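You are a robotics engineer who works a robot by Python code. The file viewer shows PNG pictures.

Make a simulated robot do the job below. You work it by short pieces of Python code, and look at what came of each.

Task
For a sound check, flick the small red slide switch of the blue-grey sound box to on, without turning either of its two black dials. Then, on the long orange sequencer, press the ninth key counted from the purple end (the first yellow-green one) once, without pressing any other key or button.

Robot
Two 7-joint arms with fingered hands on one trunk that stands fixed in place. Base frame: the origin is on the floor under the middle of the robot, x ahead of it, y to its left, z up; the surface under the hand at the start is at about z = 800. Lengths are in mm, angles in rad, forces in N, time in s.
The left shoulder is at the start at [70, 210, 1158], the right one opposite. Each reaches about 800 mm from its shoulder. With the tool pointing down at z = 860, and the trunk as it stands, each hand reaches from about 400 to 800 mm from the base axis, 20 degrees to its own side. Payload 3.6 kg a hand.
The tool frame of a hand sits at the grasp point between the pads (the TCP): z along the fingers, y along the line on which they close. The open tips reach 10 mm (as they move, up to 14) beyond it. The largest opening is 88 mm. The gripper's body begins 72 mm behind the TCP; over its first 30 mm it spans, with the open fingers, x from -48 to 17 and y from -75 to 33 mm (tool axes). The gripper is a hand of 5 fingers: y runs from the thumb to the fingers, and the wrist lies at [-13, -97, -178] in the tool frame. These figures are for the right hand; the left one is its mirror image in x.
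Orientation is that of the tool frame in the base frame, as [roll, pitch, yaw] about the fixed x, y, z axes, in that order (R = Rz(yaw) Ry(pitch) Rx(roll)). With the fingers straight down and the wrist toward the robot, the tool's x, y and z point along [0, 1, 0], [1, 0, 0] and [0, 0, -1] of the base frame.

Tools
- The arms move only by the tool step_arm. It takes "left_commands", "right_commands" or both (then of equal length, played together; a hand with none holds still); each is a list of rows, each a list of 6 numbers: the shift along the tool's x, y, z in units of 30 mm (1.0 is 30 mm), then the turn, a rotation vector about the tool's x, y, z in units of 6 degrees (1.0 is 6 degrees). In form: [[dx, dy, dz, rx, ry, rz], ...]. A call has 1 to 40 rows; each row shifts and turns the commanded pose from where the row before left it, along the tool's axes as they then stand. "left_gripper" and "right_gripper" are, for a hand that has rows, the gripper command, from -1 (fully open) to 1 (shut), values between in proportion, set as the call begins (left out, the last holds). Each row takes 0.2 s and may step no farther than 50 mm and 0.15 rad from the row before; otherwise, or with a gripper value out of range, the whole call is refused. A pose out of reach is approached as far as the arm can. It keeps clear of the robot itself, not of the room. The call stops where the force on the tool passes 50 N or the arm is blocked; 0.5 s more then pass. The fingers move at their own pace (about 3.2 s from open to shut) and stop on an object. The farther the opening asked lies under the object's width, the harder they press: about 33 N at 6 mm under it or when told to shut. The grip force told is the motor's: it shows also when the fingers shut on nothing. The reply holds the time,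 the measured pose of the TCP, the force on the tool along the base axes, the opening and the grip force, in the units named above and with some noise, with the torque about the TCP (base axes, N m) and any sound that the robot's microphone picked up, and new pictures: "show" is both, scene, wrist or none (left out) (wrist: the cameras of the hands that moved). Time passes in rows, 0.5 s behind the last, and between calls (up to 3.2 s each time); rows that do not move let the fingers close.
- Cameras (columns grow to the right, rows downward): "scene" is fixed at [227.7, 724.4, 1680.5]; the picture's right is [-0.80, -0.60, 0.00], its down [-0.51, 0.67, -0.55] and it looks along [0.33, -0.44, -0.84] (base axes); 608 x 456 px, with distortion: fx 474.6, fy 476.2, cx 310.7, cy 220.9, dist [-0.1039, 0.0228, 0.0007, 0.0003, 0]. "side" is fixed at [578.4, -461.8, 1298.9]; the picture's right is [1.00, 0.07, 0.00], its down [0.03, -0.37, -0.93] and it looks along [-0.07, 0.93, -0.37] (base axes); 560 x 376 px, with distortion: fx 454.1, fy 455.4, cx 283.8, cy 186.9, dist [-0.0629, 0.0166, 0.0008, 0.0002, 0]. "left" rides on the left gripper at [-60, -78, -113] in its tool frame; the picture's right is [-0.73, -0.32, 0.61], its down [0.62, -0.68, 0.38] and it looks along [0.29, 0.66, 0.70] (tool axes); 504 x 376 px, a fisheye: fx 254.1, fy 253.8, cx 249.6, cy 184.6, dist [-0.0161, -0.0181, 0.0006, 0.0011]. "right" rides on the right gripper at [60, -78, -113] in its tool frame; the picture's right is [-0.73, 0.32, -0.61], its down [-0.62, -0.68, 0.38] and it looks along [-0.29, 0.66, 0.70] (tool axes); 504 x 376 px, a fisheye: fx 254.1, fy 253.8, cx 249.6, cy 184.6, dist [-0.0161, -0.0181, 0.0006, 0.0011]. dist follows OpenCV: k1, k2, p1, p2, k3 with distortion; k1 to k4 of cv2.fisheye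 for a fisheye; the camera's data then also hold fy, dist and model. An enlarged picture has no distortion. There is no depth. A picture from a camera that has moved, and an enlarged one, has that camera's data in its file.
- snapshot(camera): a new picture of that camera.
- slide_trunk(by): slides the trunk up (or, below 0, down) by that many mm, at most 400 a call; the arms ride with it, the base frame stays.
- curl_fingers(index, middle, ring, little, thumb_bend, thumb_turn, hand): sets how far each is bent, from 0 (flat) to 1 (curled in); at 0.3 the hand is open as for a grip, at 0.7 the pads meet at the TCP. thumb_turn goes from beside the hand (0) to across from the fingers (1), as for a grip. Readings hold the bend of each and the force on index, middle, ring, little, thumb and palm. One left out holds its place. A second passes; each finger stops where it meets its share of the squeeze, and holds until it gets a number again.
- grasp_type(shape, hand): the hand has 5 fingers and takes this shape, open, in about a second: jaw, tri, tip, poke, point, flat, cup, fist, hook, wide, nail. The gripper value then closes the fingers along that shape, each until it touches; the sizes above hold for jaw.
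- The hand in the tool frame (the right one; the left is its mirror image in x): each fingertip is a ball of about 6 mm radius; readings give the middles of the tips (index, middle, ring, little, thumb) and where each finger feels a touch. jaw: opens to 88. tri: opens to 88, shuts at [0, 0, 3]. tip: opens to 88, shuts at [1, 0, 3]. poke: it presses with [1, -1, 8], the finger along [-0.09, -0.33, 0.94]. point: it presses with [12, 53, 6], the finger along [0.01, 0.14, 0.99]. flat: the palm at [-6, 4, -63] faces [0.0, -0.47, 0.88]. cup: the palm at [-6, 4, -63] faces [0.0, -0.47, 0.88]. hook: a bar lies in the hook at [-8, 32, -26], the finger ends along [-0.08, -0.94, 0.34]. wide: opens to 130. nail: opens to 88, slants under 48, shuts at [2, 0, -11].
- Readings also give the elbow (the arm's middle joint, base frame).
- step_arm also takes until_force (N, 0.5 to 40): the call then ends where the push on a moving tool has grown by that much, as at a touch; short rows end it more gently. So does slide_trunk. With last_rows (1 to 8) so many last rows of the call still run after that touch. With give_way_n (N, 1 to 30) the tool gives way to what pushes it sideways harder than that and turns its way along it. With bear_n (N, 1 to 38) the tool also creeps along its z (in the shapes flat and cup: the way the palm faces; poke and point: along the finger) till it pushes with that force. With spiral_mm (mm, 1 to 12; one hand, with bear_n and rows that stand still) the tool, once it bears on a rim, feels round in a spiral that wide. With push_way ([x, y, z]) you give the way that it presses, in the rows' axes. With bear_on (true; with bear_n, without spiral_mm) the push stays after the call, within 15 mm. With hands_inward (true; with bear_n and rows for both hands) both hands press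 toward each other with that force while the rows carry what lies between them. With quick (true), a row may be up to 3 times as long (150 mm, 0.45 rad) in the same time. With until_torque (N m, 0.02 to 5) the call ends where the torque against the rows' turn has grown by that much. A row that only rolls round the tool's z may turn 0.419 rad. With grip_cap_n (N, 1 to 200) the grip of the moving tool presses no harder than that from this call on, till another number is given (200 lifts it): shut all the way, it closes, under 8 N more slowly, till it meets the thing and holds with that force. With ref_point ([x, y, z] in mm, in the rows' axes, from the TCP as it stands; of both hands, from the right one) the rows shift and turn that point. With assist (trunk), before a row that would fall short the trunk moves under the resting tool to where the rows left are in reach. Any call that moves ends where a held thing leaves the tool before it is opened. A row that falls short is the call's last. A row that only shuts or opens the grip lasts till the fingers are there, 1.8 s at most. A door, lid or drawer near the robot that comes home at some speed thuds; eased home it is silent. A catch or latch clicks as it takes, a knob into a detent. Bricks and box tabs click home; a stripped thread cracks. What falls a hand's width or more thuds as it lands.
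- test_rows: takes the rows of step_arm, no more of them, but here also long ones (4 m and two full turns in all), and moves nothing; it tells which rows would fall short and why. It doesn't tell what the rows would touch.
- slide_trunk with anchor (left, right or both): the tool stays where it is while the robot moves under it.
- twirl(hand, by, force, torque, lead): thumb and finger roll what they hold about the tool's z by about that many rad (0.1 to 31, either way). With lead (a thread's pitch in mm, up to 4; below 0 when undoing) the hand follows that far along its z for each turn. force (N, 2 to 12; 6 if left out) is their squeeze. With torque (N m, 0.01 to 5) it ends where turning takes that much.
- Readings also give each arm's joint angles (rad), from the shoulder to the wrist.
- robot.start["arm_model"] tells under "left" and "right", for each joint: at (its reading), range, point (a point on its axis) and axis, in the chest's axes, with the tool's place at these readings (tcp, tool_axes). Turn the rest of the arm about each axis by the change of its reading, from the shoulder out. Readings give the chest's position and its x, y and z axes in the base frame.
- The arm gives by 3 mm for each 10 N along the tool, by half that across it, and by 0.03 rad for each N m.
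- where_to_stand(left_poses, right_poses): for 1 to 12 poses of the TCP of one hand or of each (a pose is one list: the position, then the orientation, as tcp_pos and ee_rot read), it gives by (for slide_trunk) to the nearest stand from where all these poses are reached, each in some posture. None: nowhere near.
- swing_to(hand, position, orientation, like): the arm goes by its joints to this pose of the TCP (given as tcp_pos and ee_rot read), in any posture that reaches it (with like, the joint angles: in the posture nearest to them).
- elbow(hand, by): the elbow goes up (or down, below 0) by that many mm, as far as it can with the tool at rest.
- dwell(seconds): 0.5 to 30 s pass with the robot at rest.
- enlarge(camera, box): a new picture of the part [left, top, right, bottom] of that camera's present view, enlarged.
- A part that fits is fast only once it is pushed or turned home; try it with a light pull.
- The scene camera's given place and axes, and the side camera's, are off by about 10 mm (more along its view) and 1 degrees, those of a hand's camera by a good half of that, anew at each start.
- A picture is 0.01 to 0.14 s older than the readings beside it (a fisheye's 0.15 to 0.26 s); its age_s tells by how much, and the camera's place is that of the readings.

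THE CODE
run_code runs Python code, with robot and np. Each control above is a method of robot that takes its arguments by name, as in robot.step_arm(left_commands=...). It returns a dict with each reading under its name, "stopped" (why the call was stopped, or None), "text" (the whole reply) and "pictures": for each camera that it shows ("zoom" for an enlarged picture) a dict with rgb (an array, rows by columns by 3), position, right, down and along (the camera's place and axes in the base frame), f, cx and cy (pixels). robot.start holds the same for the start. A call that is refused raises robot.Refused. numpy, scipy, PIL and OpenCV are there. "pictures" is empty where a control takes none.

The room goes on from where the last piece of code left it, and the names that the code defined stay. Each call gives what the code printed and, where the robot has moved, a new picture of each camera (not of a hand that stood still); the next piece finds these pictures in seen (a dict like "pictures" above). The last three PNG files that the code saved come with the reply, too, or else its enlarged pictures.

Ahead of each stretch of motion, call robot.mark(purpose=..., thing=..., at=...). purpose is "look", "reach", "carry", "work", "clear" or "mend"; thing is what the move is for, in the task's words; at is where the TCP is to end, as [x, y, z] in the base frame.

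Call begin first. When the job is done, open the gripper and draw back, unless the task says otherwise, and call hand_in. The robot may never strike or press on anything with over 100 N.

Request:
begin()

```text
The code runs in /workdir/runs/start0.
time: 0.0
left_tcp_pos: [401.9, 428.3, 1107.7]
left_ee_rot: [-3.14, 0.0, 1.572]
left_contact_force: [0.8, -0.3, 0.5]
left_wrist_torque: [-0.02, 0.03, -0.02]
left_grip_width: 87.5
left_gripper_force: 0.2
left_shape: jaw
left_bend: [0.3, 0.3, 0.3, 0.3, 0.3, 0.97]
left_finger forces: [0.0, 0.0, 0.0, 0.0, 0.1, 0.0]
left_fingertips: [[-5.1, 49.1, 2.0], [8.5, 49.9, 3.9], [23.0, 50.4, -0.1], [35.9, 48.1, -16.1], [-0.6, -50.4, 0.5]]
left_joint angles: [0.869, 1.883, -0.569, 2.087, 1.688, -1.136, 0.367]
left_elbow: [23.6, 504.6, 1228.1]
right_tcp_pos: [462.7, 87.3, 1126.9]
right_ee_rot: [-3.139, 0.001, 1.57]
right_contact_force: [1.0, -0.2, 0.3]
right_wrist_torque: [-0.03, -0.03, 0.02]
right_grip_width: 87.6
right_gripper_force: 0.0
right_shape: jaw
right_bend: [0.3, 0.3, 0.3, 0.3, 0.3, 0.97]
right_finger forces: [0.0, 0.0, 0.1, 0.0, 0.0, 0.0]
right_fingertips: [[4.7, 49.4, 1.5], [-8.7, 49.3, 3.2], [-22.7, 49.5, 0.1], [-35.7, 48.5, -16.4], [0.6, -50.1, 0.9]]
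right_joint angles: [2.196, 0.108, -1.733, 1.716, -1.618, 1.41, -1.529]
right_elbow: [326.0, -216.6, 1333.6]
trunk travel left (down, up): [-693.0, 247.0]
chest position: [2.9, 1.9, 1157.9]
chest axes: [[1.0, 0.0, -0.002], [0.0, 1.0, -0.0018], [0.002, 0.0018, 1.0]]
at 0 s; pictures: scene, right, left, side
```

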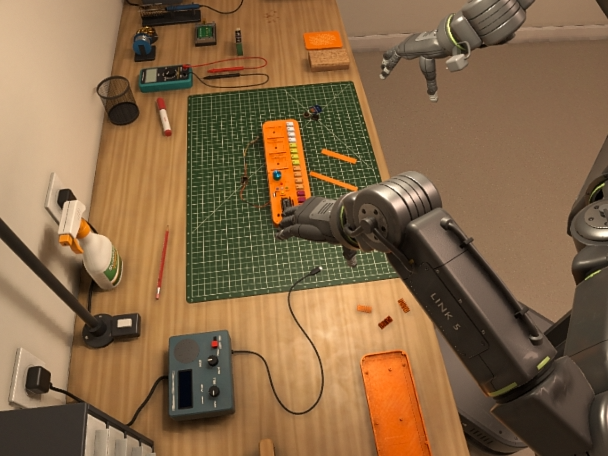

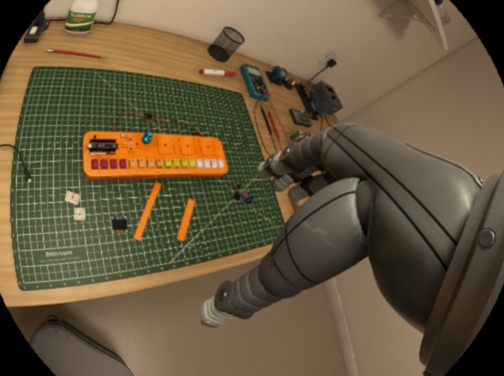

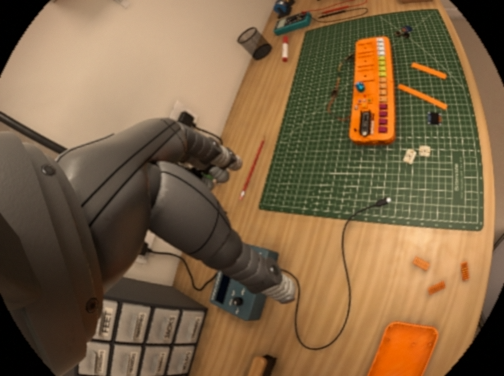

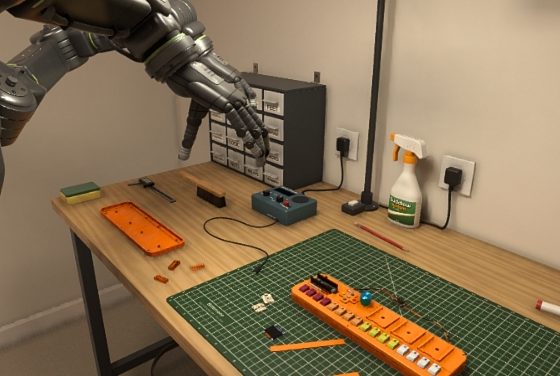

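```python
from PIL import Image
import cv2, json
def sv(p,name):
    Image.fromarray(p['rgb'] if isinstance(p,dict) else p).save(name)
print(robot.start.keys())
for k,v in robot.start['pictures'].items():
    print(k,{a:b for a,b in v.items() if a!='rgb'})
z1=robot.enlarge(camera='scene',box=[150,320,250,430])['pictures']['zoom']
z2=robot.enlarge(camera='side',box=[240,170,330,235])['pictures']['zoom']
z3=robot.enlarge(camera='scene',box=[230,110,340,235])['pictures']['zoom']
for z in (z1,z2,z3): print(z['rgb'].shape,{a:b for a,b in z.items() if a!='rgb'})
print(robot.start['arm_model'])
```

```text
dict_keys(['stopped', 'text', 'time', 'left_tcp_pos', 'left_ee_rot', 'left_contact_force', 'left_wrist_torque', 'left_grip_width', 'left_gripper_force', 'left_shape', 'left_bend', 'left_finger forces', 'left_fingertips', 'left_joint angles', 'left_elbow', 'right_tcp_pos', 'right_ee_rot', 'right_contact_force', 'right_wrist_torque', 'right_grip_width', 'right_gripper_force', 'right_shape', 'right_bend', 'right_finger forces', 'right_fingertips', 'right_joint angles', 'right_elbow', 'trunk travel left (down, up)', 'chest position', 'chest axes', 'pictures', 'arm_model'])
scene {'position': array([ 227.7,  724.4, 1680.5]), 'right': array([-0.7972, -0.6038,  0.    ]), 'down': array([-0.5058,  0.6679, -0.546 ]), 'along': array([ 0.3296, -0.4352, -0.8378]), 'f': 474.6, 'cx': 310.7, 'cy': 220.9, 'fy': 476.2, 'dist': array([-0.1039,  0.0228,  0.0007,  0.0003,  0.    ]), 'model': 'radial', 'age_s': 0.089}
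right {'position': array([ 387. ,  148.3, 1240.7]), 'right': array([ 0.3243, -0.725 ,  0.6076]), 'down': array([-0.6802, -0.6251, -0.3827]), 'along': array([ 0.6574, -0.2892, -0.6959]), 'f': 254.1, 'cx': 249.6, 'cy': 184.6, 'fy': 253.8, 'dist': array([-0.0161, -0.0181,  0.0006,  0.0011]), 'model': 'fisheye', 'age_s': 0.227}
left {'position': array([ 326.8,  368.3, 1222.1]), 'right': array([-0.3224, -0.7265, -0.6068]), 'down': array([-0.6825,  0.6226, -0.3829]), 'along': array([ 0.656 ,  0.2907, -0.6965]), 'f': 254.1, 'cx': 249.6, 'cy': 184.6, 'fy': 253.8, 'dist': array([-0.0161, -0.0181,  0.0006,  0.0011]), 'model': 'fisheye', 'age_s': 0.212}
side {'position': array([ 578.4, -461.8, 1298.9]), 'right': array([0.9975, 0.0713, 0.    ]), 'down': array([ 0.0262, -0.3666, -0.93  ]), 'along': array([-0.0663,  0.9276, -0.3675]), 'f': 454.1, 'cx': 283.8, 'cy': 186.9, 'fy': 455.4, 'dist': array([-0.0629,  0.0166,  0.0008,  0.0002,  0.    ]), 'model': 'radial', 'age_s': 0.067}
(454, 608, 3) {'position': array([ 227.7,  724.4, 1680.5]), 'right': array([-0.7972, -0.6038,  0.    ]), 'down': array([-0.5058,  0.6679, -0.546 ]), 'along': array([ 0.3296, -0.4352, -0.8378]), 'f': 1864.2, 'cx': 749.7, 'cy': -390.3, 'age_s': 0.089}
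(375, 560, 3) {'position': array([ 578.4, -461.8, 1298.9]), 'right': array([0.9975, 0.0713, 0.    ]), 'down': array([ 0.0262, -0.3666, -0.93  ]), 'along': array([-0.0663,  0.9276, -0.3675]), 'f': 2630.6, 'cx': 273.1, 'cy': 97.4, 'age_s': 0.067}
(454, 608, 3) {'position': array([ 227.7,  724.4, 1680.5]), 'right': array([-0.7972, -0.6038,  0.    ]), 'down': array([-0.5058,  0.6679, -0.546 ]), 'along': array([ 0.3296, -0.4352, -0.8378]), 'f': 1715.7, 'cx': 397.8, 'cy': 403.3, 'age_s': 0.089}
{'left': {'at': [0.86935, 1.88304, -0.56863, 2.08706, 1.68721, -1.13673, 0.36704], 'range': [[-1.15192, 2.96706], [-0.40143, 2.56563], [-2.56563, 2.56563], [0.03491, 2.51327], [-2.86234, 2.86234], [-1.41372, 1.41372], [-3.00197, 3.00197]], 'point': [[67.7, 140.3, 0.5], [67.7, 208.2, 0.7], [46.1, 295.7, 19.0], [22.8, 504.8, 71.1], [116.9, 500.9, 97.0], [300.8, 436.3, 131.8], [334.0, 436.4, 87.9]], 'axis': [[0.0, -1.0, -0.0018], [0.6439, -0.0014, 0.7651], [0.2351, -0.9513, -0.1996], [0.2669, 0.2606, -0.9278], [-0.9289, 0.3262, -0.1756], [-0.2862, -0.9328, -0.219], [-0.6041, -0.0018, 0.7969]], 'slides': [False, False, False, False, False, False, False], 'tcp': [398.2, 424.1, -45.8], 'tool_axes': [[0.0001, 1.0, 0.0024], [1.0, -0.0001, 0.0028], [0.0028, 0.0024, -1.0]]}, 'right': {'at': [2.19475, 0.10838, -1.73294, 1.71566, -1.6174, 1.41058, -1.52838], 'range': [[-1.15192, 2.96706], [-0.40143, 2.56563], [-2.56563, 2.56563], [0.03491, 2.51327], [-2.86234, 2.86234], [-1.41372, 1.41372], [-3.00197, 3.00197]], 'point': [[67.7, -144.5, 0.0], [67.7, -212.4, -0.1], [141.9, -222.5, 53.5], [320.2, -217.4, 176.6], [350.0, -124.4, 179.1], [362.5, 71.0, 149.4], [395.7, 71.1, 105.6]], 'axis': [[0.0, -1.0, -0.0018], [0.5859, 0.0015, -0.8104], [0.8056, -0.1093, 0.5822], [-0.564, 0.159, 0.8103], [0.0629, 0.9867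, -0.1498], [-0.7962, -0.0408, -0.6036], [0.6041, 0.0022, -0.7969]], 'slides': [False, False, False, False, False, False, False], 'tcp': [459.8, 84.0, -28.1], 'tool_axes': [[-0.0001, 1.0, 0.0027], [1.0, 0.0001, 0.0028], [0.0028, 0.0027, -1.0]]}}
at 0 s; pictures: 002_zoom.png, 003_zoom.png, 004_zoom.png
```

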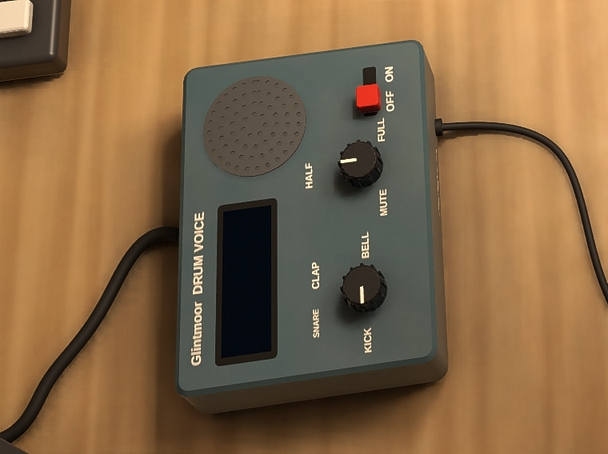

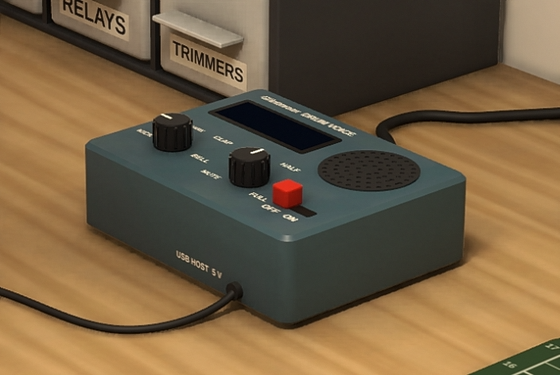

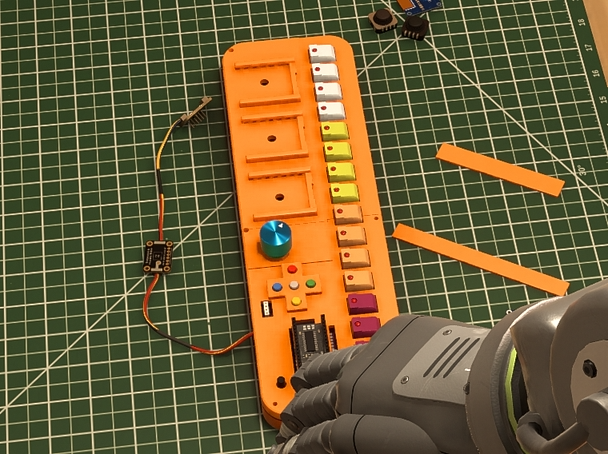

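```python
z4=robot.enlarge(camera='side',box=[280,260,475,376])['pictures']['zoom']
z5=robot.enlarge(camera='right',box=[75,110,240,200])['pictures']['zoom']
z6=robot.enlarge(camera='left',box=[310,25,440,155])['pictures']['zoom']
for z in (z4,z5,z6): print(z['rgb'].shape,{a:b for a,b in z.items() if a!='rgb'})
```

```text
(375, 560, 3) {'position': array([ 578.4, -461.8, 1298.9]), 'right': array([0.9975, 0.0713, 0.    ]), 'down': array([ 0.0262, -0.3666, -0.93  ]), 'along': array([-0.0663,  0.9276, -0.3675]), 'f': 1278.7, 'cx': 10.7, 'cy': -181.1, 'age_s': 0.067}
(504, 504, 3) {'position': array([ 387. ,  148.3, 1240.7]), 'right': array([ 0.3243, -0.725 ,  0.6076]), 'down': array([-0.6802, -0.6251, -0.3827]), 'along': array([ 0.6574, -0.2892, -0.6959]), 'f': 604.4, 'cx': 526.6, 'cy': 342.3, 'age_s': 0.227}
(504, 504, 3) {'position': array([ 326.8,  368.3, 1222.1]), 'right': array([-0.3224, -0.7265, -0.6068]), 'down': array([-0.6825,  0.6226, -0.3829]), 'along': array([ 0.656 ,  0.2907, -0.6965]), 'f': 513.2, 'cx': -125.3, 'cy': 546.5, 'age_s': 0.212}
at 0 s; pictures: 005_zoom.png, 006_zoom.png, 007_zoom.png
```

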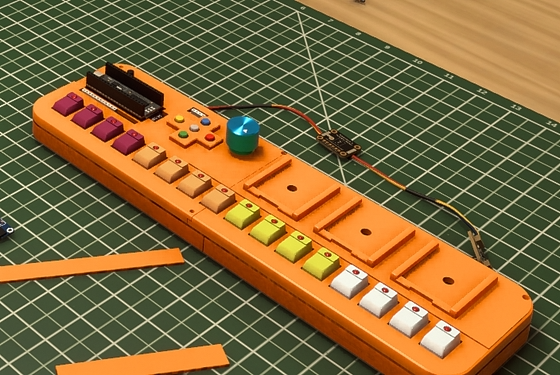

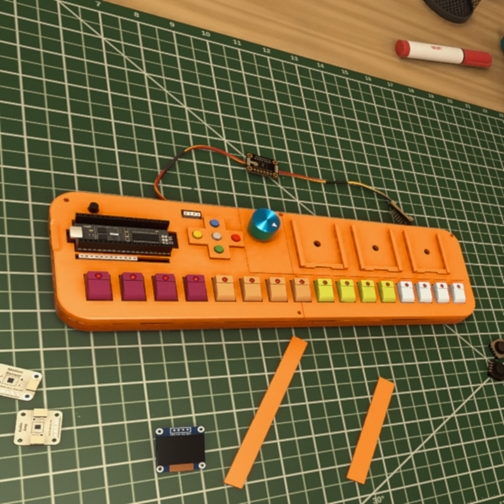

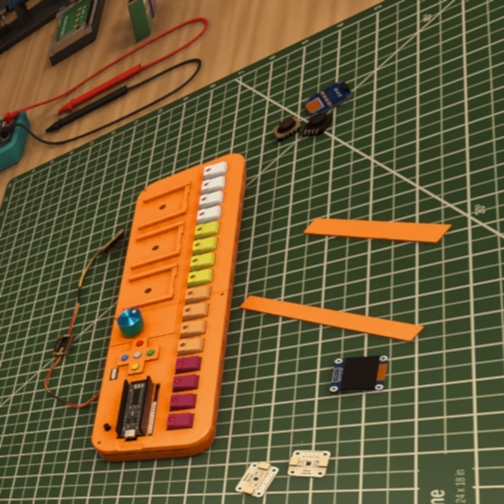

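```python
def zoom(cam,box,name=None):
    z=robot.enlarge(camera=cam,box=box)['pictures']['zoom']; z['cam']=cam
    if name: sv(z,name)
    return z
for z,c in zip((z1,z2,z3,z4,z5,z6),('scene','side','scene','side','right','left')): z['cam']=c
def ray(z,uv):
    d=z['along']+z['right']*(uv[0]-z['cx'])/z['f']+z['down']*(uv[1]-z['cy'])/z['f']
    return np.array(z['position']),d/np.linalg.norm(d)
def tri(obs):
    A=np.zeros((3,3));b=np.zeros(3)
    rs=[ray(z,uv) for z,uv in obs]
    for o,d in rs:
        M=np.eye(3)-np.outer(d,d);A+=M;b+=M@o
    p=np.linalg.solve(A,b)
    return p,[round(float(np.linalg.norm(np.cross(p-o,d))),1) for o,d in rs]
print('switch',tri([(z1,(368,95)),(z2,(288,187))]))
print('dial1',tri([(z1,(358,160)),(z2,(250,154))]))
print('dial2',tri([(z1,(362,284)),(z2,(172,119))]))
print('key9',tri([(z3,(344,190)),(z4,(243,211))]),tri([(z3,(344,190)),(z4,(243,211)),(z5,(325,290)),(z6,(201,275))]))
print('blue',tri([(z3,(275,235)),(z4,(242,125))]),tri([(z3,(275,235)),(z4,(242,125)),(z5,(266,222)),(z6,(129,319))]))
def crop(z,box,s,name):
    im=Image.fromarray(z['rgb']).crop(box); im=im.resize((im.width*s,im.height*s),Image.BICUBIC); im.save(name)
z7=zoom('left',[200,235,300,335],'a.png')
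z8=zoom('scene',[370,20,480,110],'b.png')
z9=zoom('side',[165,80,295,175],'c.png')
```

```text
switch (array([522.41372071, 604.07237875, 839.94820987]), [14.4, 14.4])
dial1 (array([503.71092204, 628.93115479, 844.62429357]), [14.5, 14.5])
dial2 (array([464.79848941, 666.56538396, 844.991484  ]), [14.8, 14.8])
key9 (array([682.99293678, 163.10083997, 813.30335484]), [13.4, 13.4]) (array([683.61392061, 153.53864934, 821.59530089]), [16.7, 15.5, 2.6, 12.9])
blue (array([687.2355311 , 228.21560337, 828.10890782]), [13.0, 13.0]) (array([688.37977435, 218.35461824, 835.2026037 ]), [16.0, 15.4, 2.2, 12.2])
at 0 s; pictures: a.png, b.png, c.png
```

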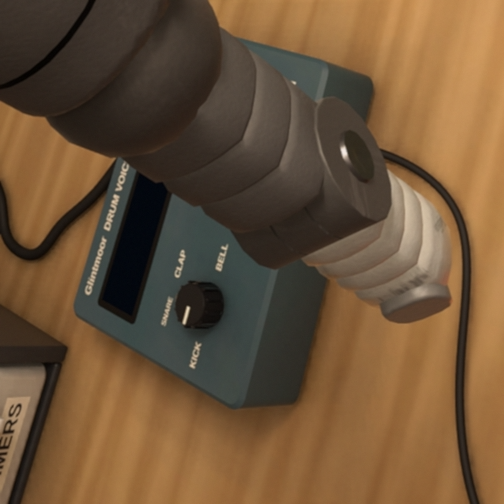

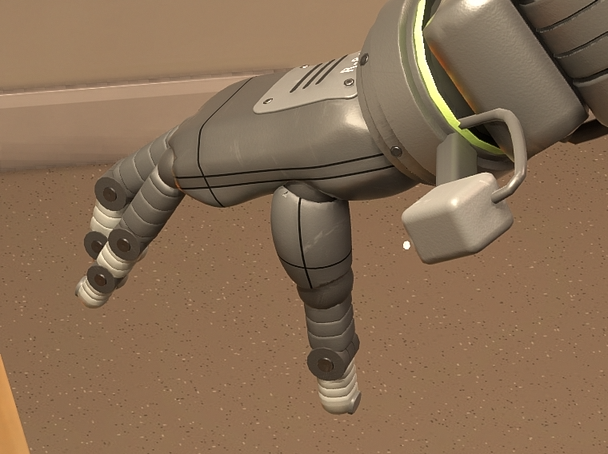

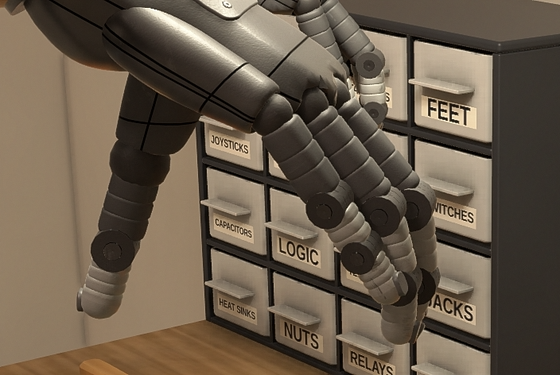

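```python
from scipy.spatial.transform import Rotation as Rot
def proj(z,P):
    P=np.atleast_2d(P)-z['position']
    return np.c_[z['cx']+z['f']*(P@z['right'])/(P@z['along']), z['cy']+z['f']*(P@z['down'])/(P@z['along'])]
def pose(r,h):
    return np.array(r[h+'_tcp_pos']),Rot.from_euler('xyz',r[h+'_ee_rot']).as_matrix()
def tips(r,h):
    p,R=pose(r,h); return p+np.array(r[h+'_fingertips'])@R.T
S=robot.start
z10=zoom('scene',[265,190,375,275],'a.png')
z11=zoom('right',[185,140,315,340],'b.png')
z12=zoom('left',[190,130,310,315],'c.png')
np.set_printoptions(precision=2,suppress=True,linewidth=150)
for n,z,h in (('z8',z8,'right'),('z9',z9,'right'),('z9',z9,'left'),('z10',z10,'left'),('z11',z11,'right'),('z12',z12,'left'),('z7',z7,'left')):
    print(n,h,proj(z,tips(S,h)).round(0).tolist(), z['f'])
```

```text
z8 right [[166.0, 272.0], [184.0, 257.0], [205.0, 230.0], [232.0, 176.0], [412.0, 377.0]] 2256.5
z9 right [[411.0, 289.0], [406.0, 307.0], [402.0, 311.0], [392.0, 272.0], [108.0, 284.0]] 1782.9
z9 left [[366.0, 129.0], [372.0, 127.0], [376.0, 113.0], [374.0, 78.0], [174.0, 121.0]] 1782.9
z10 left [[268.0, 164.0], [235.0, 200.0], [200.0, 228.0], [176.0, 234.0], [568.0, 369.0]] 2539.2
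z11 right [[286.0, 83.0], [311.0, 110.0], [346.0, 132.0], [410.0, 141.0], [166.0, 410.0]] 551.0
z12 left [[218.0, 119.0], [189.0, 149.0], [145.0, 173.0], [75.0, 187.0], [353.0, 493.0]] 625.9
z7 left [[196.0, -241.0], [148.0, -191.0], [77.0, -152.0], [-38.0, -129.0], [418.0, 372.0]] 1025.3
at 0 s; pictures: a.png, b.png, c.png
```

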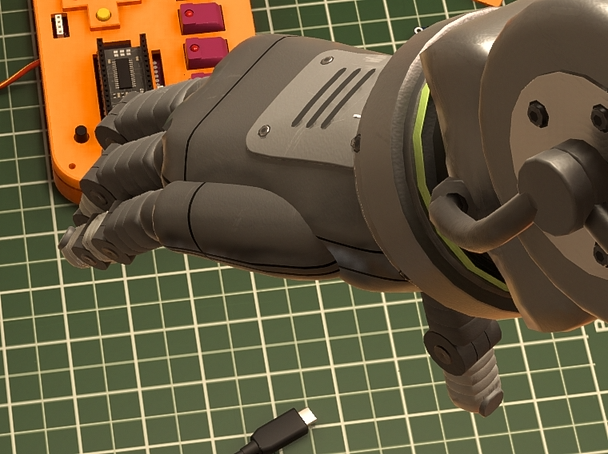

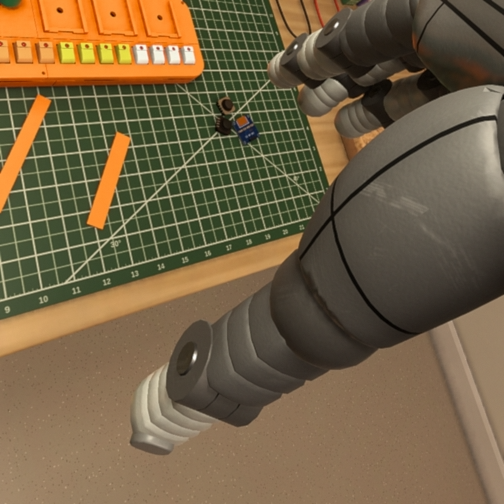

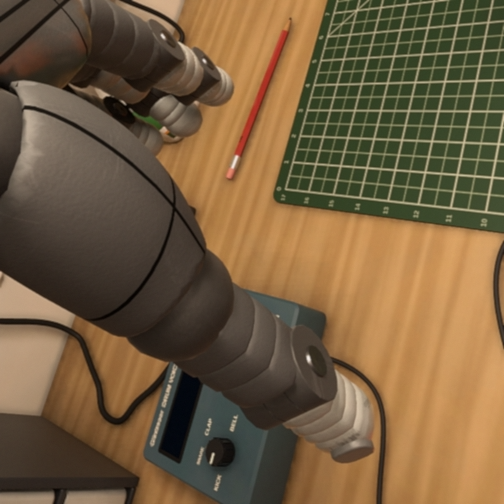

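```python
from scipy.optimize import least_squares
cams=['scene','side','right','left']
def Rc(z): return np.array([z['right'],z['down'],z['along']]).T
def corr(z,c):
    R=Rc(z); R2=R@Rot.from_rotvec(c[3:]).as_matrix()
    o=dict(z); o['position']=z['position']+R@c[:3]; o['right'],o['down'],o['along']=R2.T; return o
F={
'A1':[(z3,(443,143)),(z5,(394,381)),(z6,(313,219))],
'A2':[(z3,(436,157)),(z5,(381,378)),(z6,(304,232)),(z4,(221,345))],
'A3':[(z3,(564,182)),(z5,(362,484)),(z6,(451,226))],
'A4':[(z3,(559,196)),(z5,(347,480)),(z6,(440,241))],
'B1':[(z3,(399,223)),(z5,(307,340)),(z6,(249,296)),(z4,(185,262))],
'B2':[(z3,(392,237)),(z5,(293,337)),(z6,(241,306)),(z4,(180,249))],
'B3':[(z3,(569,286)),(z5,(241,488)),(z6,(424,326))],
'h1':[(z3,(264,82)),(z4,(447,280)),(z5,(427,252)),(z6,(162,207))],
'h2':[(z3,(271,138)),(z4,(365,232)),(z5,(375,248)),(z6,(155,247))],
'h3':[(z3,(279,197)),(z4,(292,187)),(z5,(317,243)),(z6,(148,290))],
'r':[(z3,(292,269)),(z4,(210,137)),(z5,(236,238)),(z6,(139,343))],
'g':[(z3,(311,283)),(z4,(183,133)),(z5,(219,249)),(z6,(150,352))],
'b':[(z3,(276,286)),(z4,(206,121)),(z5,(214,223)),(z6,(124,357))],
'y':[(z3,(296,300)),(z4,(180,118)),(z5,(197,235)),(z6,(134,367))],
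'sw':[(z1,(368,95)),(z2,(288,187))],
'd1':[(z1,(358,160)),(z2,(250,154))],
'd2':[(z1,(362,284)),(z2,(172,119)),(z7,(190,305))],
}
TR,TL=tips(S,'right'),tips(S,'left')
K=[(z8,(339,401),TR[4]),(z8,(93,294),TR[0]),(z9,(100,302),TR[4]),(z9,(385,288),TR[3]),(z9,(398,330),TR[2]),
(z10,(478,394),TL[4]),(z10,(76,250),TL[3]),(z11,(155,428),TR[4]),(z11,(285,68),TR[0]),(z12,(347,438),TL[4]),(z12,(215,88),TL[0])]
def BA(F,K,C0=None,extra=None,verbose=True):
    names=list(F)
    P0=np.array([tri([(corr(z,C0[z['cam']]) if C0 else z,uv) for z,uv in F[n]])[0] for n in names])
    x0=np.r_[np.concatenate([C0[c] for c in cams]) if C0 else np.zeros(24),P0.ravel()]
    sig={'scene':[7,7,14,.012,.012,.012],'side':[7,7,14,.012,.012,.012],'right':[4,4,6,.007,.007,.007],'left':[4,4,6,.007,.007,.007]}
    def res(x,det=False):
        C={c:x[6*i:6*i+6] for i,c in enumerate(cams)};P=x[24:].reshape(-1,3)
        cache={}
        def cz(z):
            if id(z) not in cache: cache[id(z)]=corr(z,C[z['cam']])
            return cache[id(z)]
        r=[C[c]/sig[c] for c in cams]
        for n,p in zip(names,P):
            for z,uv in F[n]:
                e=proj(cz(z),p)[0]-uv; r.append(e/0.8)
                if det and np.abs(e).max()>1.5: print(n,z['cam'],e)
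        for z,uv,p in K:
            zz=cz(z); e=(proj(zz,p)[0]-uv)*((p-zz['position'])@zz['along'])/z['f']; r.append(e/1.5)
            if det: print('K',z['cam'],e)
        if extra: r.append(extra(dict(zip(names,P))))
        return np.concatenate(r)
    s=least_squares(res,x0,x_scale=np.r_[np.tile([1,1,1,.001,.001,.001],4),np.ones(P0.size)],loss='soft_l1',f_scale=2.5)
    if verbose: res(s.x,True)
    return {c:s.x[6*i:6*i+6] for i,c in enumerate(cams)},dict(zip(names,s.x[24:].reshape(-1,3)))
C,P=BA(F,K)
for c in cams: print(c,C[c][:3],np.degrees(C[c][3:]))
for n in P: print(n,P[n])
```

```text
B1 right [0.3  2.39]
B3 scene [-0.   -1.98]
K scene [ 0.88 -0.66]
K scene [ 1.86 -0.22]
K side [ 0.14 -0.67]
K side [0.39 1.13]
K side [-0.9   0.08]
K scene [-0.5  -0.41]
K scene [1.84 1.71]
K right [-0.1  -1.99]
K right [0.   1.22]
K left [-0.92 -1.54]
K left [-0.88  1.35]
scene [16.23 -1.84  1.5 ] [ 0.35  0.65 -0.17]
side [-2.43 -5.29  0.76] [ 0.09  0.48 -0.42]
right [1.27 2.21 7.91] [-0.29 -0.2  -0.14]
left [ 0.74  8.03 -6.72] [-0.02  0.38  0.57]
A1 [658.22  58.66 807.27]
A2 [655.9   68.62 803.93]
A3 [573.41  35.76 805.17]
A4 [569.85  46.76 803.95]
B1 [641.08 131.02 804.18]
B2 [638.17 141.56 803.61]
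B3 [523.86 104.24 804.2 ]
h1 [777.31 101.74 825.75]
h2 [741.12 138.09 825.59]
h3 [705.05 174.51 825.96]
r [660.13 216.99 828.45]
g [643.46 218.79 829.22]
b [658.93 233.78 828.75]
y [642.39 235.14 828.97]
sw [517.34 585.37 850.41]
d1 [498.93 610.26 854.84]
d2 [460.65 647.96 855.  ]
at 0 s; pictures: none, as the robot has not moved
```

```python
z13=zoom('scene',[145,215,335,345],'a.png')
z14=zoom('side',[240,205,420,290],'b.png')
z15=zoom('left',[232,130,400,235],'c.png')
```

```text
at 0 s; pictures: a.png, b.png, c.png
```

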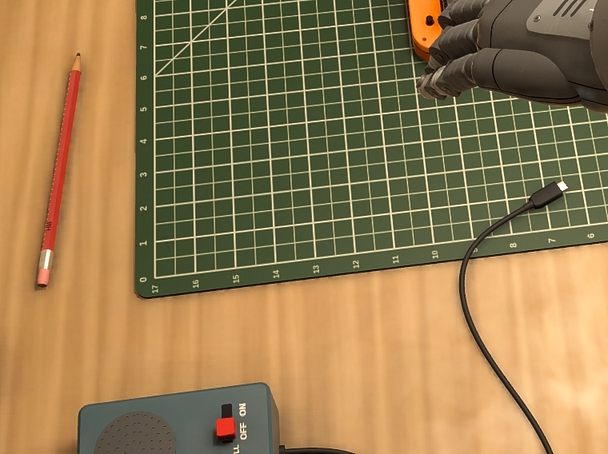

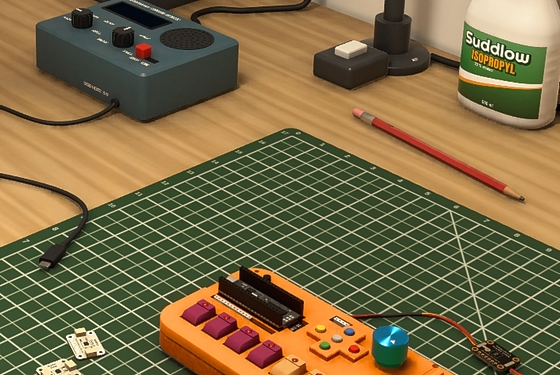

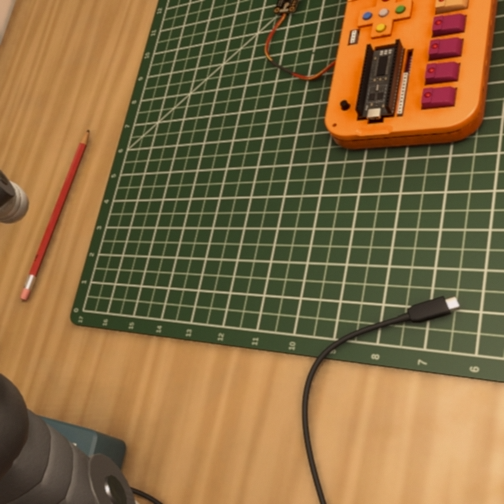

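```python
z16=zoom('scene',[190,330,240,372],'a.png')
z17=zoom('side',[268,187,304,213],'b.png')
print(z16['f'],z17['f'])
crop(z1,(170,30,460,420),3,'c.png')
```

```text
4943.0 6568.2
at 0 s; pictures: a.png, b.png, c.png
```

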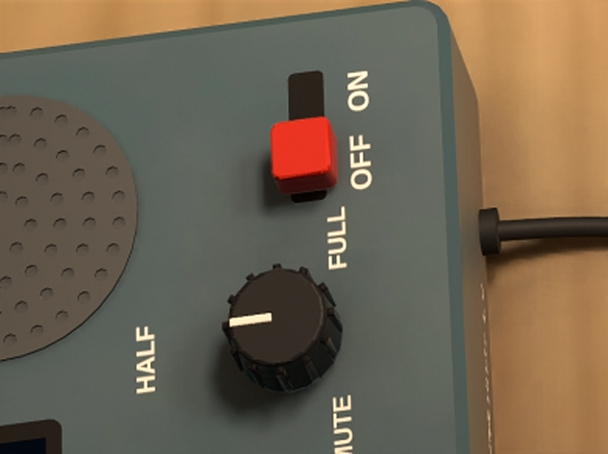

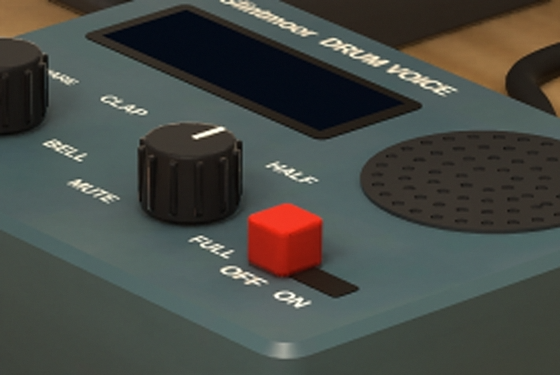

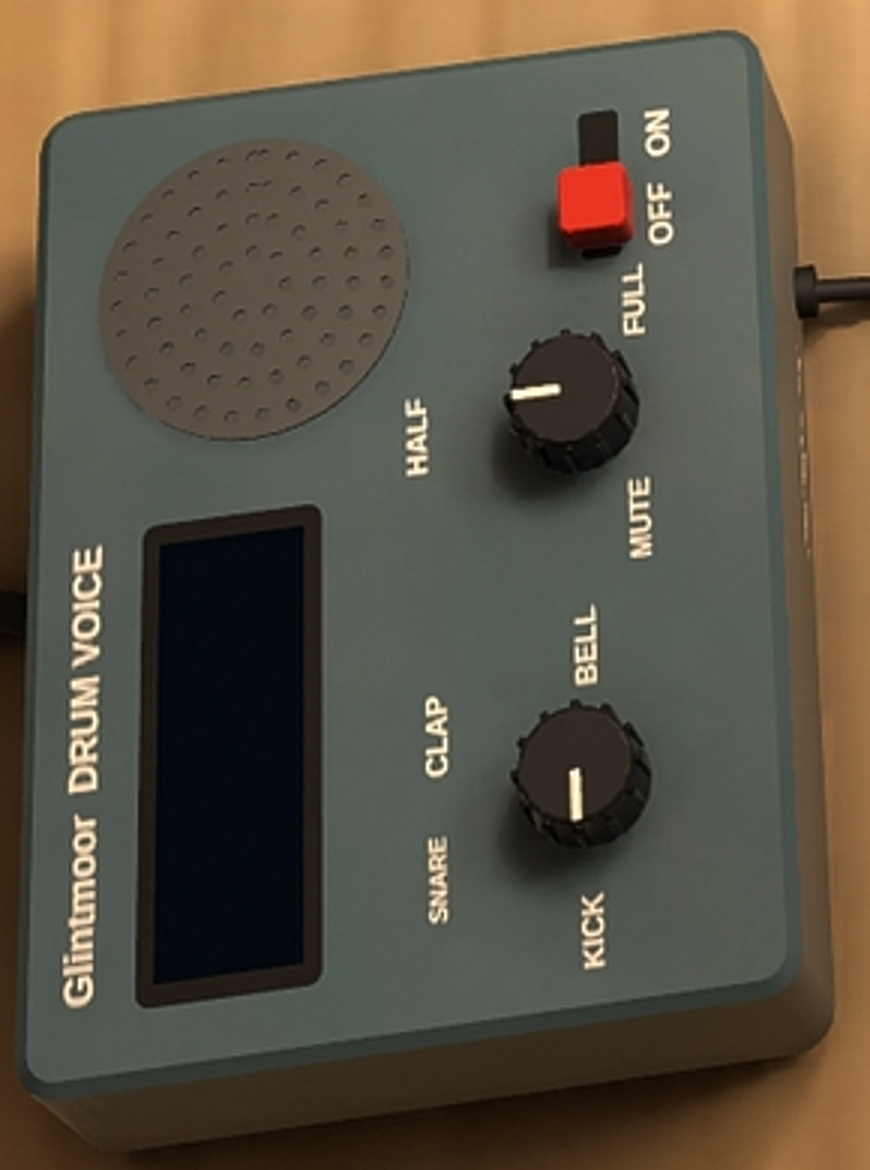

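```python
F.update({
'm0':[(z13,(155,277.5)),(z14,(299,140)),(z15,(84,311)),(z12,(287,190))],
'm6':[(z13,(156,76)),(z14,(450,209.5)),(z15,(128,150))],
'pen':[(z13,(79,53)),(z14,(525,200.5)),(z15,(88.5,130)),(z12,(290.5,18))],
'usb':[(z13,(563,186)),(z14,(44,266)),(z15,(452,303))],
'slotL':[(z16,(288,73.5)),(z17,(361,288.5))],
'slotR':[(z16,(323,70)),(z17,(339,298))],
'sw':[(z16,(301,149)),(z17,(285,217))],
'd1':[(z16,(277,317)),(z17,(190,138))],
'd1m':[(z16,(271,317.5)),(z17,(196,136))],
'ON':[(z16,(358,91)),(z17,(292,299))],
'HALF':[(z16,(146,359)),(z17,(292,174))],
'BELL':[(z1,(365.5,245)),(z17,(66,152)),(z7,(222,257))],
'CLAP':[(z1,(315.7,276)),(z17,(124,106)),(z7,(180,263))],
'scr1':[(z1,(215.3,366.5)),(z17,(188,3)),(z7,(97,304))],
'scr2':[(z1,(277.5,357.5)),(z17,(84,37)),(z7,(135,324))],
})
def extra(P):
    return np.array([(np.linalg.norm(P['m0']-P['m6'])-152.4)/3,(P['m0'][2]-P['m6'][2])/.3]+[(P[n][2]-P['ON'][2])/.3 for n in('HALF','BELL','CLAP')]+[(P['h1'][2]-P['h3'][2])/.3])
C,P=BA(F,K,C,extra)
for c in cams: print(c,C[c][:3],np.degrees(C[c][3:]))
for n in P: print(n,P[n])
print(np.linalg.norm(P['m0']-P['m6']))
def cz(z): return corr(z,C[z['cam']])
def onz(z,uv,h):
    o,d=ray(cz(z),uv); return o+d*(h-o[2])/d[2]
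def ortho(z,c,ex,h,half=(40,30),s=8):
    ex=np.array([ex[0],ex[1],0.]);ex/=np.linalg.norm(ex);ey=np.cross([0,0,1],ex)
    u,v=np.meshgrid(np.arange(-half[0],half[0],1/s),np.arange(-half[1],half[1],1/s))
    Pw=np.array([c[0],c[1],h])+u[...,None]*ex-v[...,None]*ey
    q=proj(cz(z),Pw.reshape(-1,3)).reshape(*u.shape,2).astype(np.float32)
    return cv2.remap(z['rgb'],q[...,0],q[...,1],cv2.INTER_CUBIC)
ex=P['d1']-P['d2'];ex[2]=0;ex/=np.linalg.norm(ex);print(ex,np.degrees(np.arctan2(ex[1],ex[0])))
sv(np.vstack([ortho(z16,P['sw'],ex,h,(45,18),10) for h in (P['ON'][2],P['sw'][2],P['d1'][2])]),'a.png')
z18=zoom('scene',[275,145,320,180],'b.png')
z19=zoom('side',[335,305,400,349],'c.png')
```

```text
B1 right [0.27 2.29]
B3 scene [ 0.09 -2.12]
m0 side [-5.18 -1.6 ]
m6 side [0.16 2.41]
K scene [ 0.29 -0.75]
K scene [ 1.42 -0.55]
K side [-0.54 -0.14]
K side [-0.01  0.79]
K side [-1.17 -0.12]
K scene [-0.42 -0.34]
K scene [2.27 1.92]
K right [ 0.2  -2.59]
K right [0.28 1.18]
K left [-1.21 -2.4 ]
K left [-0.66  2.08]
scene [13.77 -5.42 -0.43] [ 0.06  0.83 -0.18]
side [-1.12 -2.41  3.85] [ 0.37  0.34 -0.06]
right [1.83 1.73 6.94] [-0.47 -0.5  -0.08]
left [ 1.16  6.68 -9.71] [-0.3   0.22  0.85]
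A1 [655.51  60.11 807.15]
A2 [653.11  70.22 804.11]
A3 [570.8   37.23 805.19]
A4 [567.23  48.23 804.06]
B1 [638.39 132.49 804.59]
B2 [635.49 143.02 804.07]
B3 [521.29 105.68 804.83]
h1 [774.24 103.04 825.62]
h2 [738.32 139.36 825.46]
h3 [702.51 175.76 825.78]
r [657.66 218.22 828.88]
g [641.03 220.02 829.73]
b [656.49 234.99 829.23]
y [639.99 236.37 829.53]
sw [515.32 587.48 853.33]
d1 [497.13 611.51 857.73]
d2 [458.88 649.48 857.69]
m0 [636.92 535.06 801.02]
m6 [742.88 426.97 801.42]
pen [798.48 445.93 802.4 ]
usb [466.79 327.45 807.02]
slotL [529.26 577.67 844.64]
slotR [525.32 573.56 844.41]
d1m [497.99 612.2  857.8 ]
ON [517.58 572.63 844.46]
HALF [514.27 628.35 844.38]
BELL [472.9  635.42 844.44]
CLAP [481.48 658.05 844.47]
scr1 [489.24 710.61 844.63]
scr2 [470.97 692.08 844.37]
151.36431156878083
[ 0.71 -0.7   0.  ] -44.78952022914714
at 0 s; pictures: a.png, b.png, c.png
```

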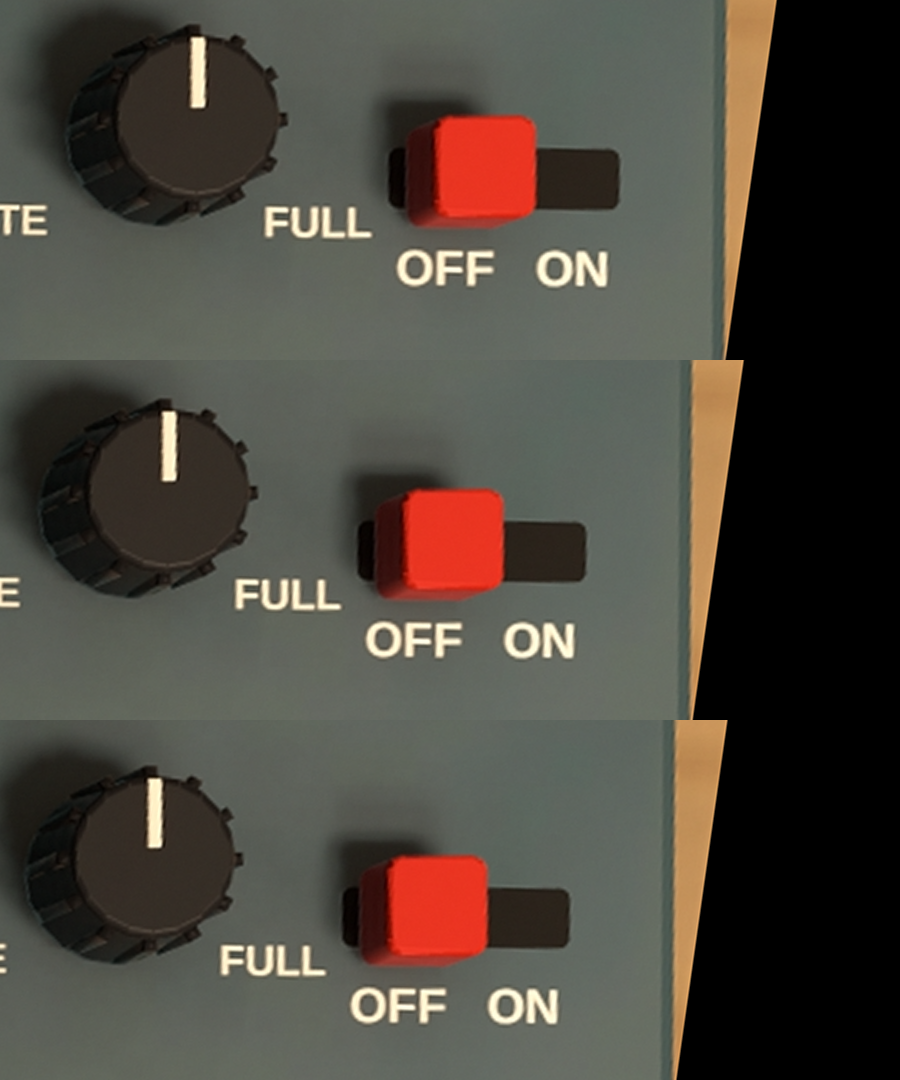

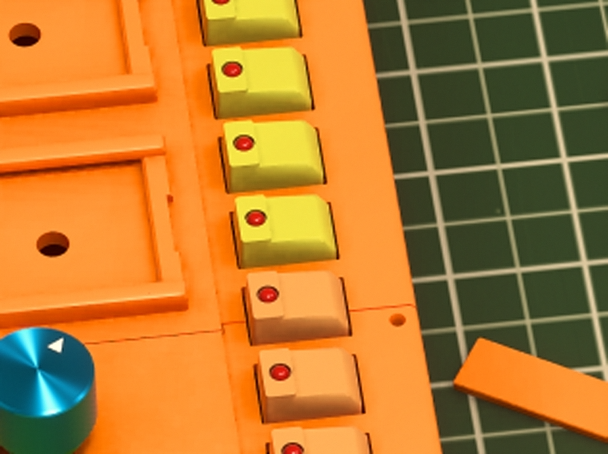

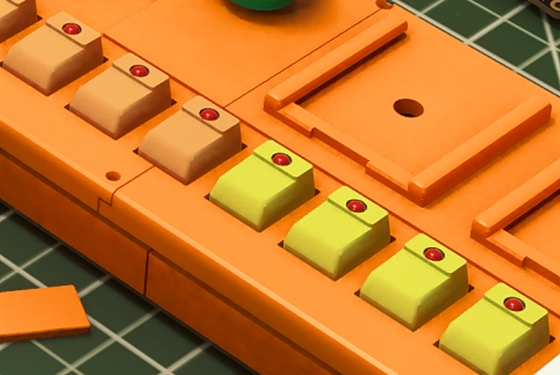

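```python
F['m0']=[(z13,(155,277.5)),(z15,(84,311)),(z12,(287,190))]
F.update({'led9':[(z18,(255.5,218)),(z19,(281,159.5))],'led8':[(z18,(268,295)),(z19,(209,114.5))],'led10':[(z18,(243.5,143)),(z19,(356,206))],
'led11':[(z18,(232,69.5)),(z19,(434,254.5))],'led7':[(z18,(280,373)),(z19,(139.5,71))],'scw':[(z18,(397.5,320)),(z19,(113,176))]})
F['h3']+= [(z18,(52.5,244)),(z19,(408,108))]
C,P=BA(F,K,C,extra,verbose=False)
for n in ('sw','d1','ON','led7','led8','led9','led10','led11','scw','m0'): print(n,P[n])
ex=P['d1']-P['d2'];ex[2]=0;ex/=np.linalg.norm(ex);ez=np.array([0,0,1.]);ey=np.cross(ez,ex)
kx=P['led11']-P['led7'];kx[2]=0;kx/=np.linalg.norm(kx);ky=np.cross(ez,kx);print(kx)
sv(np.vstack([ortho(z,P['led9'],kx,P['led9'][2],(45,22),10) for z in (z18,z19)]),'a.png')
def rows_from(poses):
    rows=[]
    for (p0,R0),(p1,R1) in zip(poses[:-1],poses[1:]):
        rows.append(np.r_[R0.T@(p1-p0)/30,Rot.from_matrix(R0.T@R1).as_rotvec()/np.radians(6)].tolist())
    return rows
def path(p0,R0,p1,R1,n,ctrl=(),ease=True):
    pts=[p0,*ctrl,p1];rv=Rot.from_matrix(R0.T@R1).as_rotvec();out=[]
    for t in np.linspace(0,1,n+1):
        s=t*t*(3-2*t) if ease else t
        q=[np.array(a,float) for a in pts]
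        while len(q)>1: q=[a+(b-a)*s for a,b in zip(q[:-1],q[1:])]
        out.append((q[0],R0@Rot.from_rotvec(rv*s).as_matrix()))
    return rows_from(out)
Rsw=Rot.from_rotvec(ey*np.radians(8)).as_matrix()@np.array([-ex,ey,-ez]).T
print(Rsw, -Rsw[:,2]@ex)
tipT=np.array([-12,52.2,0.])
ball_hover=P['sw']-12.3*ex-1.2*ey+ez*22
tcp_h=ball_hover-Rsw@tipT
p0,R0=pose(S,'left')
rows=path(p0,R0,tcp_h,Rsw,14,[tcp_h+ez*110])
print(tcp_h,robot.test_rows(left_commands=rows)['text'])
Rk=Rot.from_euler('xyz',[np.pi,0,np.radians(90)]).as_matrix()
key=P['led9']-7*ky
tcp_k=key+ez*30-Rk@tipT
rows2=rows+path(tcp_h,Rsw,tcp_k,Rk,18,[tcp_h+ez*90,tcp_k+ez*110])+path(tcp_k,Rk,tcp_k-ez*28,Rk,2)
print(tcp_k,robot.test_rows(left_commands=rows2)['text'])
```

```text
sw [515.77 586.97 853.47]
d1 [497.58 610.98 857.82]
ON [518.04 572.12 844.58]
led7 [649.5  176.71 830.75]
led8 [662.16 163.89 830.73]
led9 [674.9  151.1  830.72]
led10 [687.64 138.35 830.66]
led11 [700.4  125.56 830.53]
scw [642.93 150.79 825.24]
m0 [635.6  534.6  803.29]
[ 0.71 -0.71  0.  ]
[[-0.7   0.7  -0.1 ]
 [ 0.7   0.71  0.1 ]
 [ 0.14  0.   -0.99]] 0.13917310096006544
[460.98 566.11 877.14] every row is in reach
left fingertips at the last pose, as now bent (base frame): [[498.0, 596.0, 876.0], [489.0, 607.0, 877.0], [480.0, 616.0, 882.0], [471.0, 622.0, 899.0], [425.0, 529.0, 878.0]]
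[617.74 158.16 860.72] every row is in reach
left fingertips at the last pose, as now bent (base frame): [[666.0, 151.0, 833.0], [667.0, 165.0, 832.0], [667.0, 179.0, 835.0], [665.0, 192.0, 851.0], [567.0, 156.0, 834.0]]
at 0 s; pictures: scene, side, a.png
```

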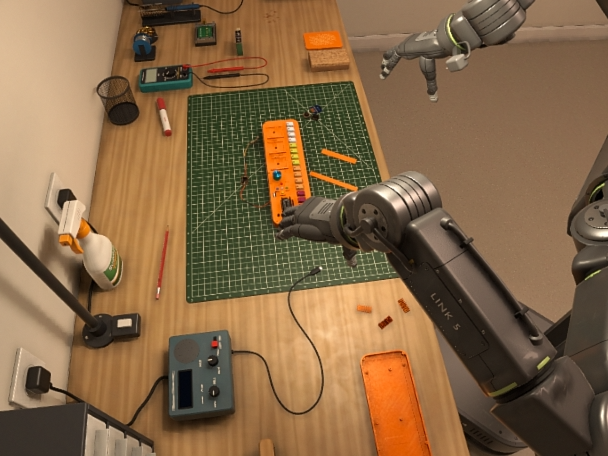

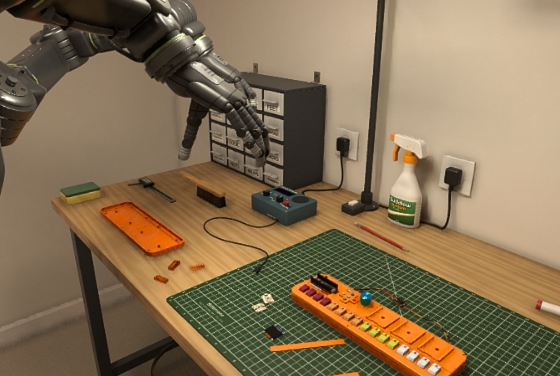

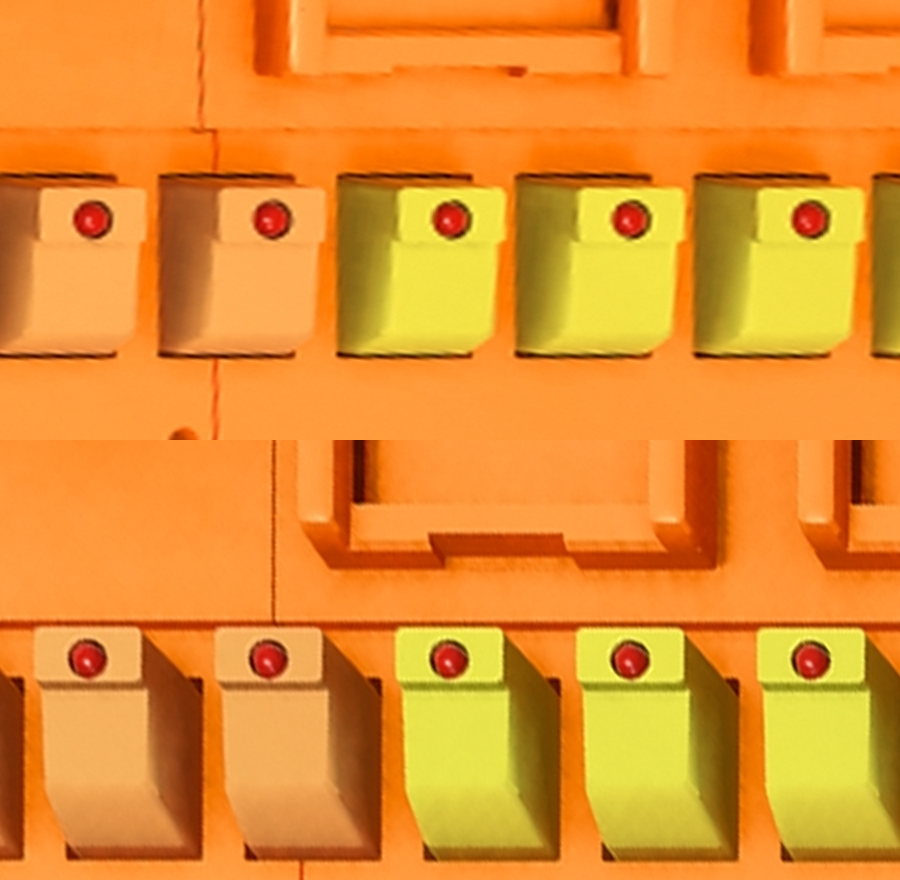

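```python
robot.mark(purpose='reach',thing='small red slide switch of the blue-grey sound box',at=(tcp_h-ez*22).round(1).tolist())
r=robot.grasp_type(shape='point',hand='left')
print(r['left_fingertips'],r['left_bend'])
tipT=np.array(r['left_fingertips'][0])
if np.linalg.norm(tipT-[-12,52,0])>4: tipT=np.array([-12,52.2,0.])
tcp_h=ball_hover-Rsw@tipT
p0,R0=pose(r,'left')
r=robot.step_arm(left_commands=path(p0,R0,tcp_h,Rsw,14,[tcp_h+ez*110]))
print(r['text']); print(tcp_h,tips(r,'left'))
def raw(cam,Pw,pic=None):
    pic=pic or robot.snapshot(camera=cam)['pictures'][cam]
    z=corr(pic,C[cam]); X=((np.atleast_2d(Pw)-z['position'])@Rc(z)).reshape(-1,1,3)
    Km=np.array([[z['f'],0,z['cx']],[0,z['fy'],z['cy']],[0,0,1]])
    if z['model']=='fisheye': q=cv2.fisheye.projectPoints(X,np.zeros(3),np.zeros(3),Km,np.array(z['dist']))[0]
    else: q=cv2.projectPoints(X,np.zeros(3),np.zeros(3),Km,np.array(z['dist']))[0]
    return q.reshape(-1,2)
def zat(cam,Pw,w,h,name=None):
    u,v=raw(cam,Pw)[0]
    return zoom(cam,[int(u-w),int(v-h),int(u+w),int(v+h)],name)
c0=P['sw']-10*ex+ez*10
y1=zat('scene',c0,28,21,'a.png');y2=zat('side',c0,27,18,'b.png');y3=zat('left',c0,55,55,'c.png')
r_h=r
for y in (y1,y2,y3): print(y['cam'],y['f'],proj(cz(y),[tips(r,'left')[0],P['sw'],P['d1']]).round(0).tolist())
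```

```text
[[-12.1, 56.4, -2.7], [8.5, -7.2, -43.8], [20.8, -8.6, -48.9], [30.9, -9.0, -52.0], [-15.6, 28.7, -23.4]] [0.26, 0.97, 0.97, 0.96, 1.0, 0.59]
time: 5.8
left_tcp_pos: [461.8, 564.0, 879.2]
left_ee_rot: [3.139, -0.138, 2.361]
left_contact_force: [0.0, -0.7, -0.1]
left_wrist_torque: [-0.01, -0.04, 0.01]
left_grip_width: 80.5
left_gripper_force: 0.1
left_shape: point
left_bend: [0.29, 1.0, 1.0, 1.0, 0.98, 0.87]
left_finger forces: [0.0, 0.0, 0.1, 0.0, 0.0, 0.0]
left_fingertips: [[-10.9, 52.7, -0.8], [8.0, -6.5, -47.9], [21.1, -8.4, -52.2], [30.6, -7.6, -56.6], [-15.2, 26.5, -22.6]]
left_joint angles: [0.571, 1.468, -0.799, 1.693, 0.787, -1.157, 1.157]
left_elbow: [114.2, 512.3, 1124.1]
right_tcp_pos: [462.2, 87.2, 1127.3]
right_ee_rot: [-3.139, 0.001, 1.57]
right_contact_force: [-0.5, -0.7, -0.1]
right_wrist_torque: [0.0, 0.04, 0.01]
right_grip_width: 87.6
right_gripper_force: 0.1
right_shape: jaw
right_bend: [0.3, 0.3, 0.3, 0.3, 0.3, 0.97]
right_finger forces: [0.1, 0.0, 0.1, 0.0, 0.1, 0.1]
right_fingertips: [[4.7, 49.4, 1.5], [-8.7, 49.3, 3.2], [-22.7, 49.5, 0.1], [-35.7, 48.5, -16.4], [0.6, -50.1, 0.9]]
right_joint angles: [2.196, 0.108, -1.731, 1.717, -1.614, 1.412, -1.529]
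right_elbow: [319.8, -213.8, 1333.6]
left joints allow a turn about the tool's z of: [1.745, -0.349]
trunk travel left (down, up): [-693.0, 247.0]
chest position: [3.2, 2.0, 1157.9]
chest axes: [[1.0, 0.0, -0.0023], [0.0, 1.0, -0.0019], [0.0023, 0.0019, 1.0]]
[460.98 566.11 877.14] [[506.65 593.75 878.63]
 [456.19 560.23 927.73]
 [446.04 567.59 933.78]
 [440.34 574.35 939.45]
 [493.32 570.   899.56]]
scene 4953.2 [[309.0, 205.0], [321.0, 191.0], [298.0, 360.0]]
side 4708.5 [[279.0, 131.0], [314.0, 240.0], [247.0, 183.0]]
left 1101.5 [[189.0, 242.0], [326.0, 242.0], [202.0, 333.0]]
at 6 s; pictures: scene, left, side, a.png, b.png, c.png
```

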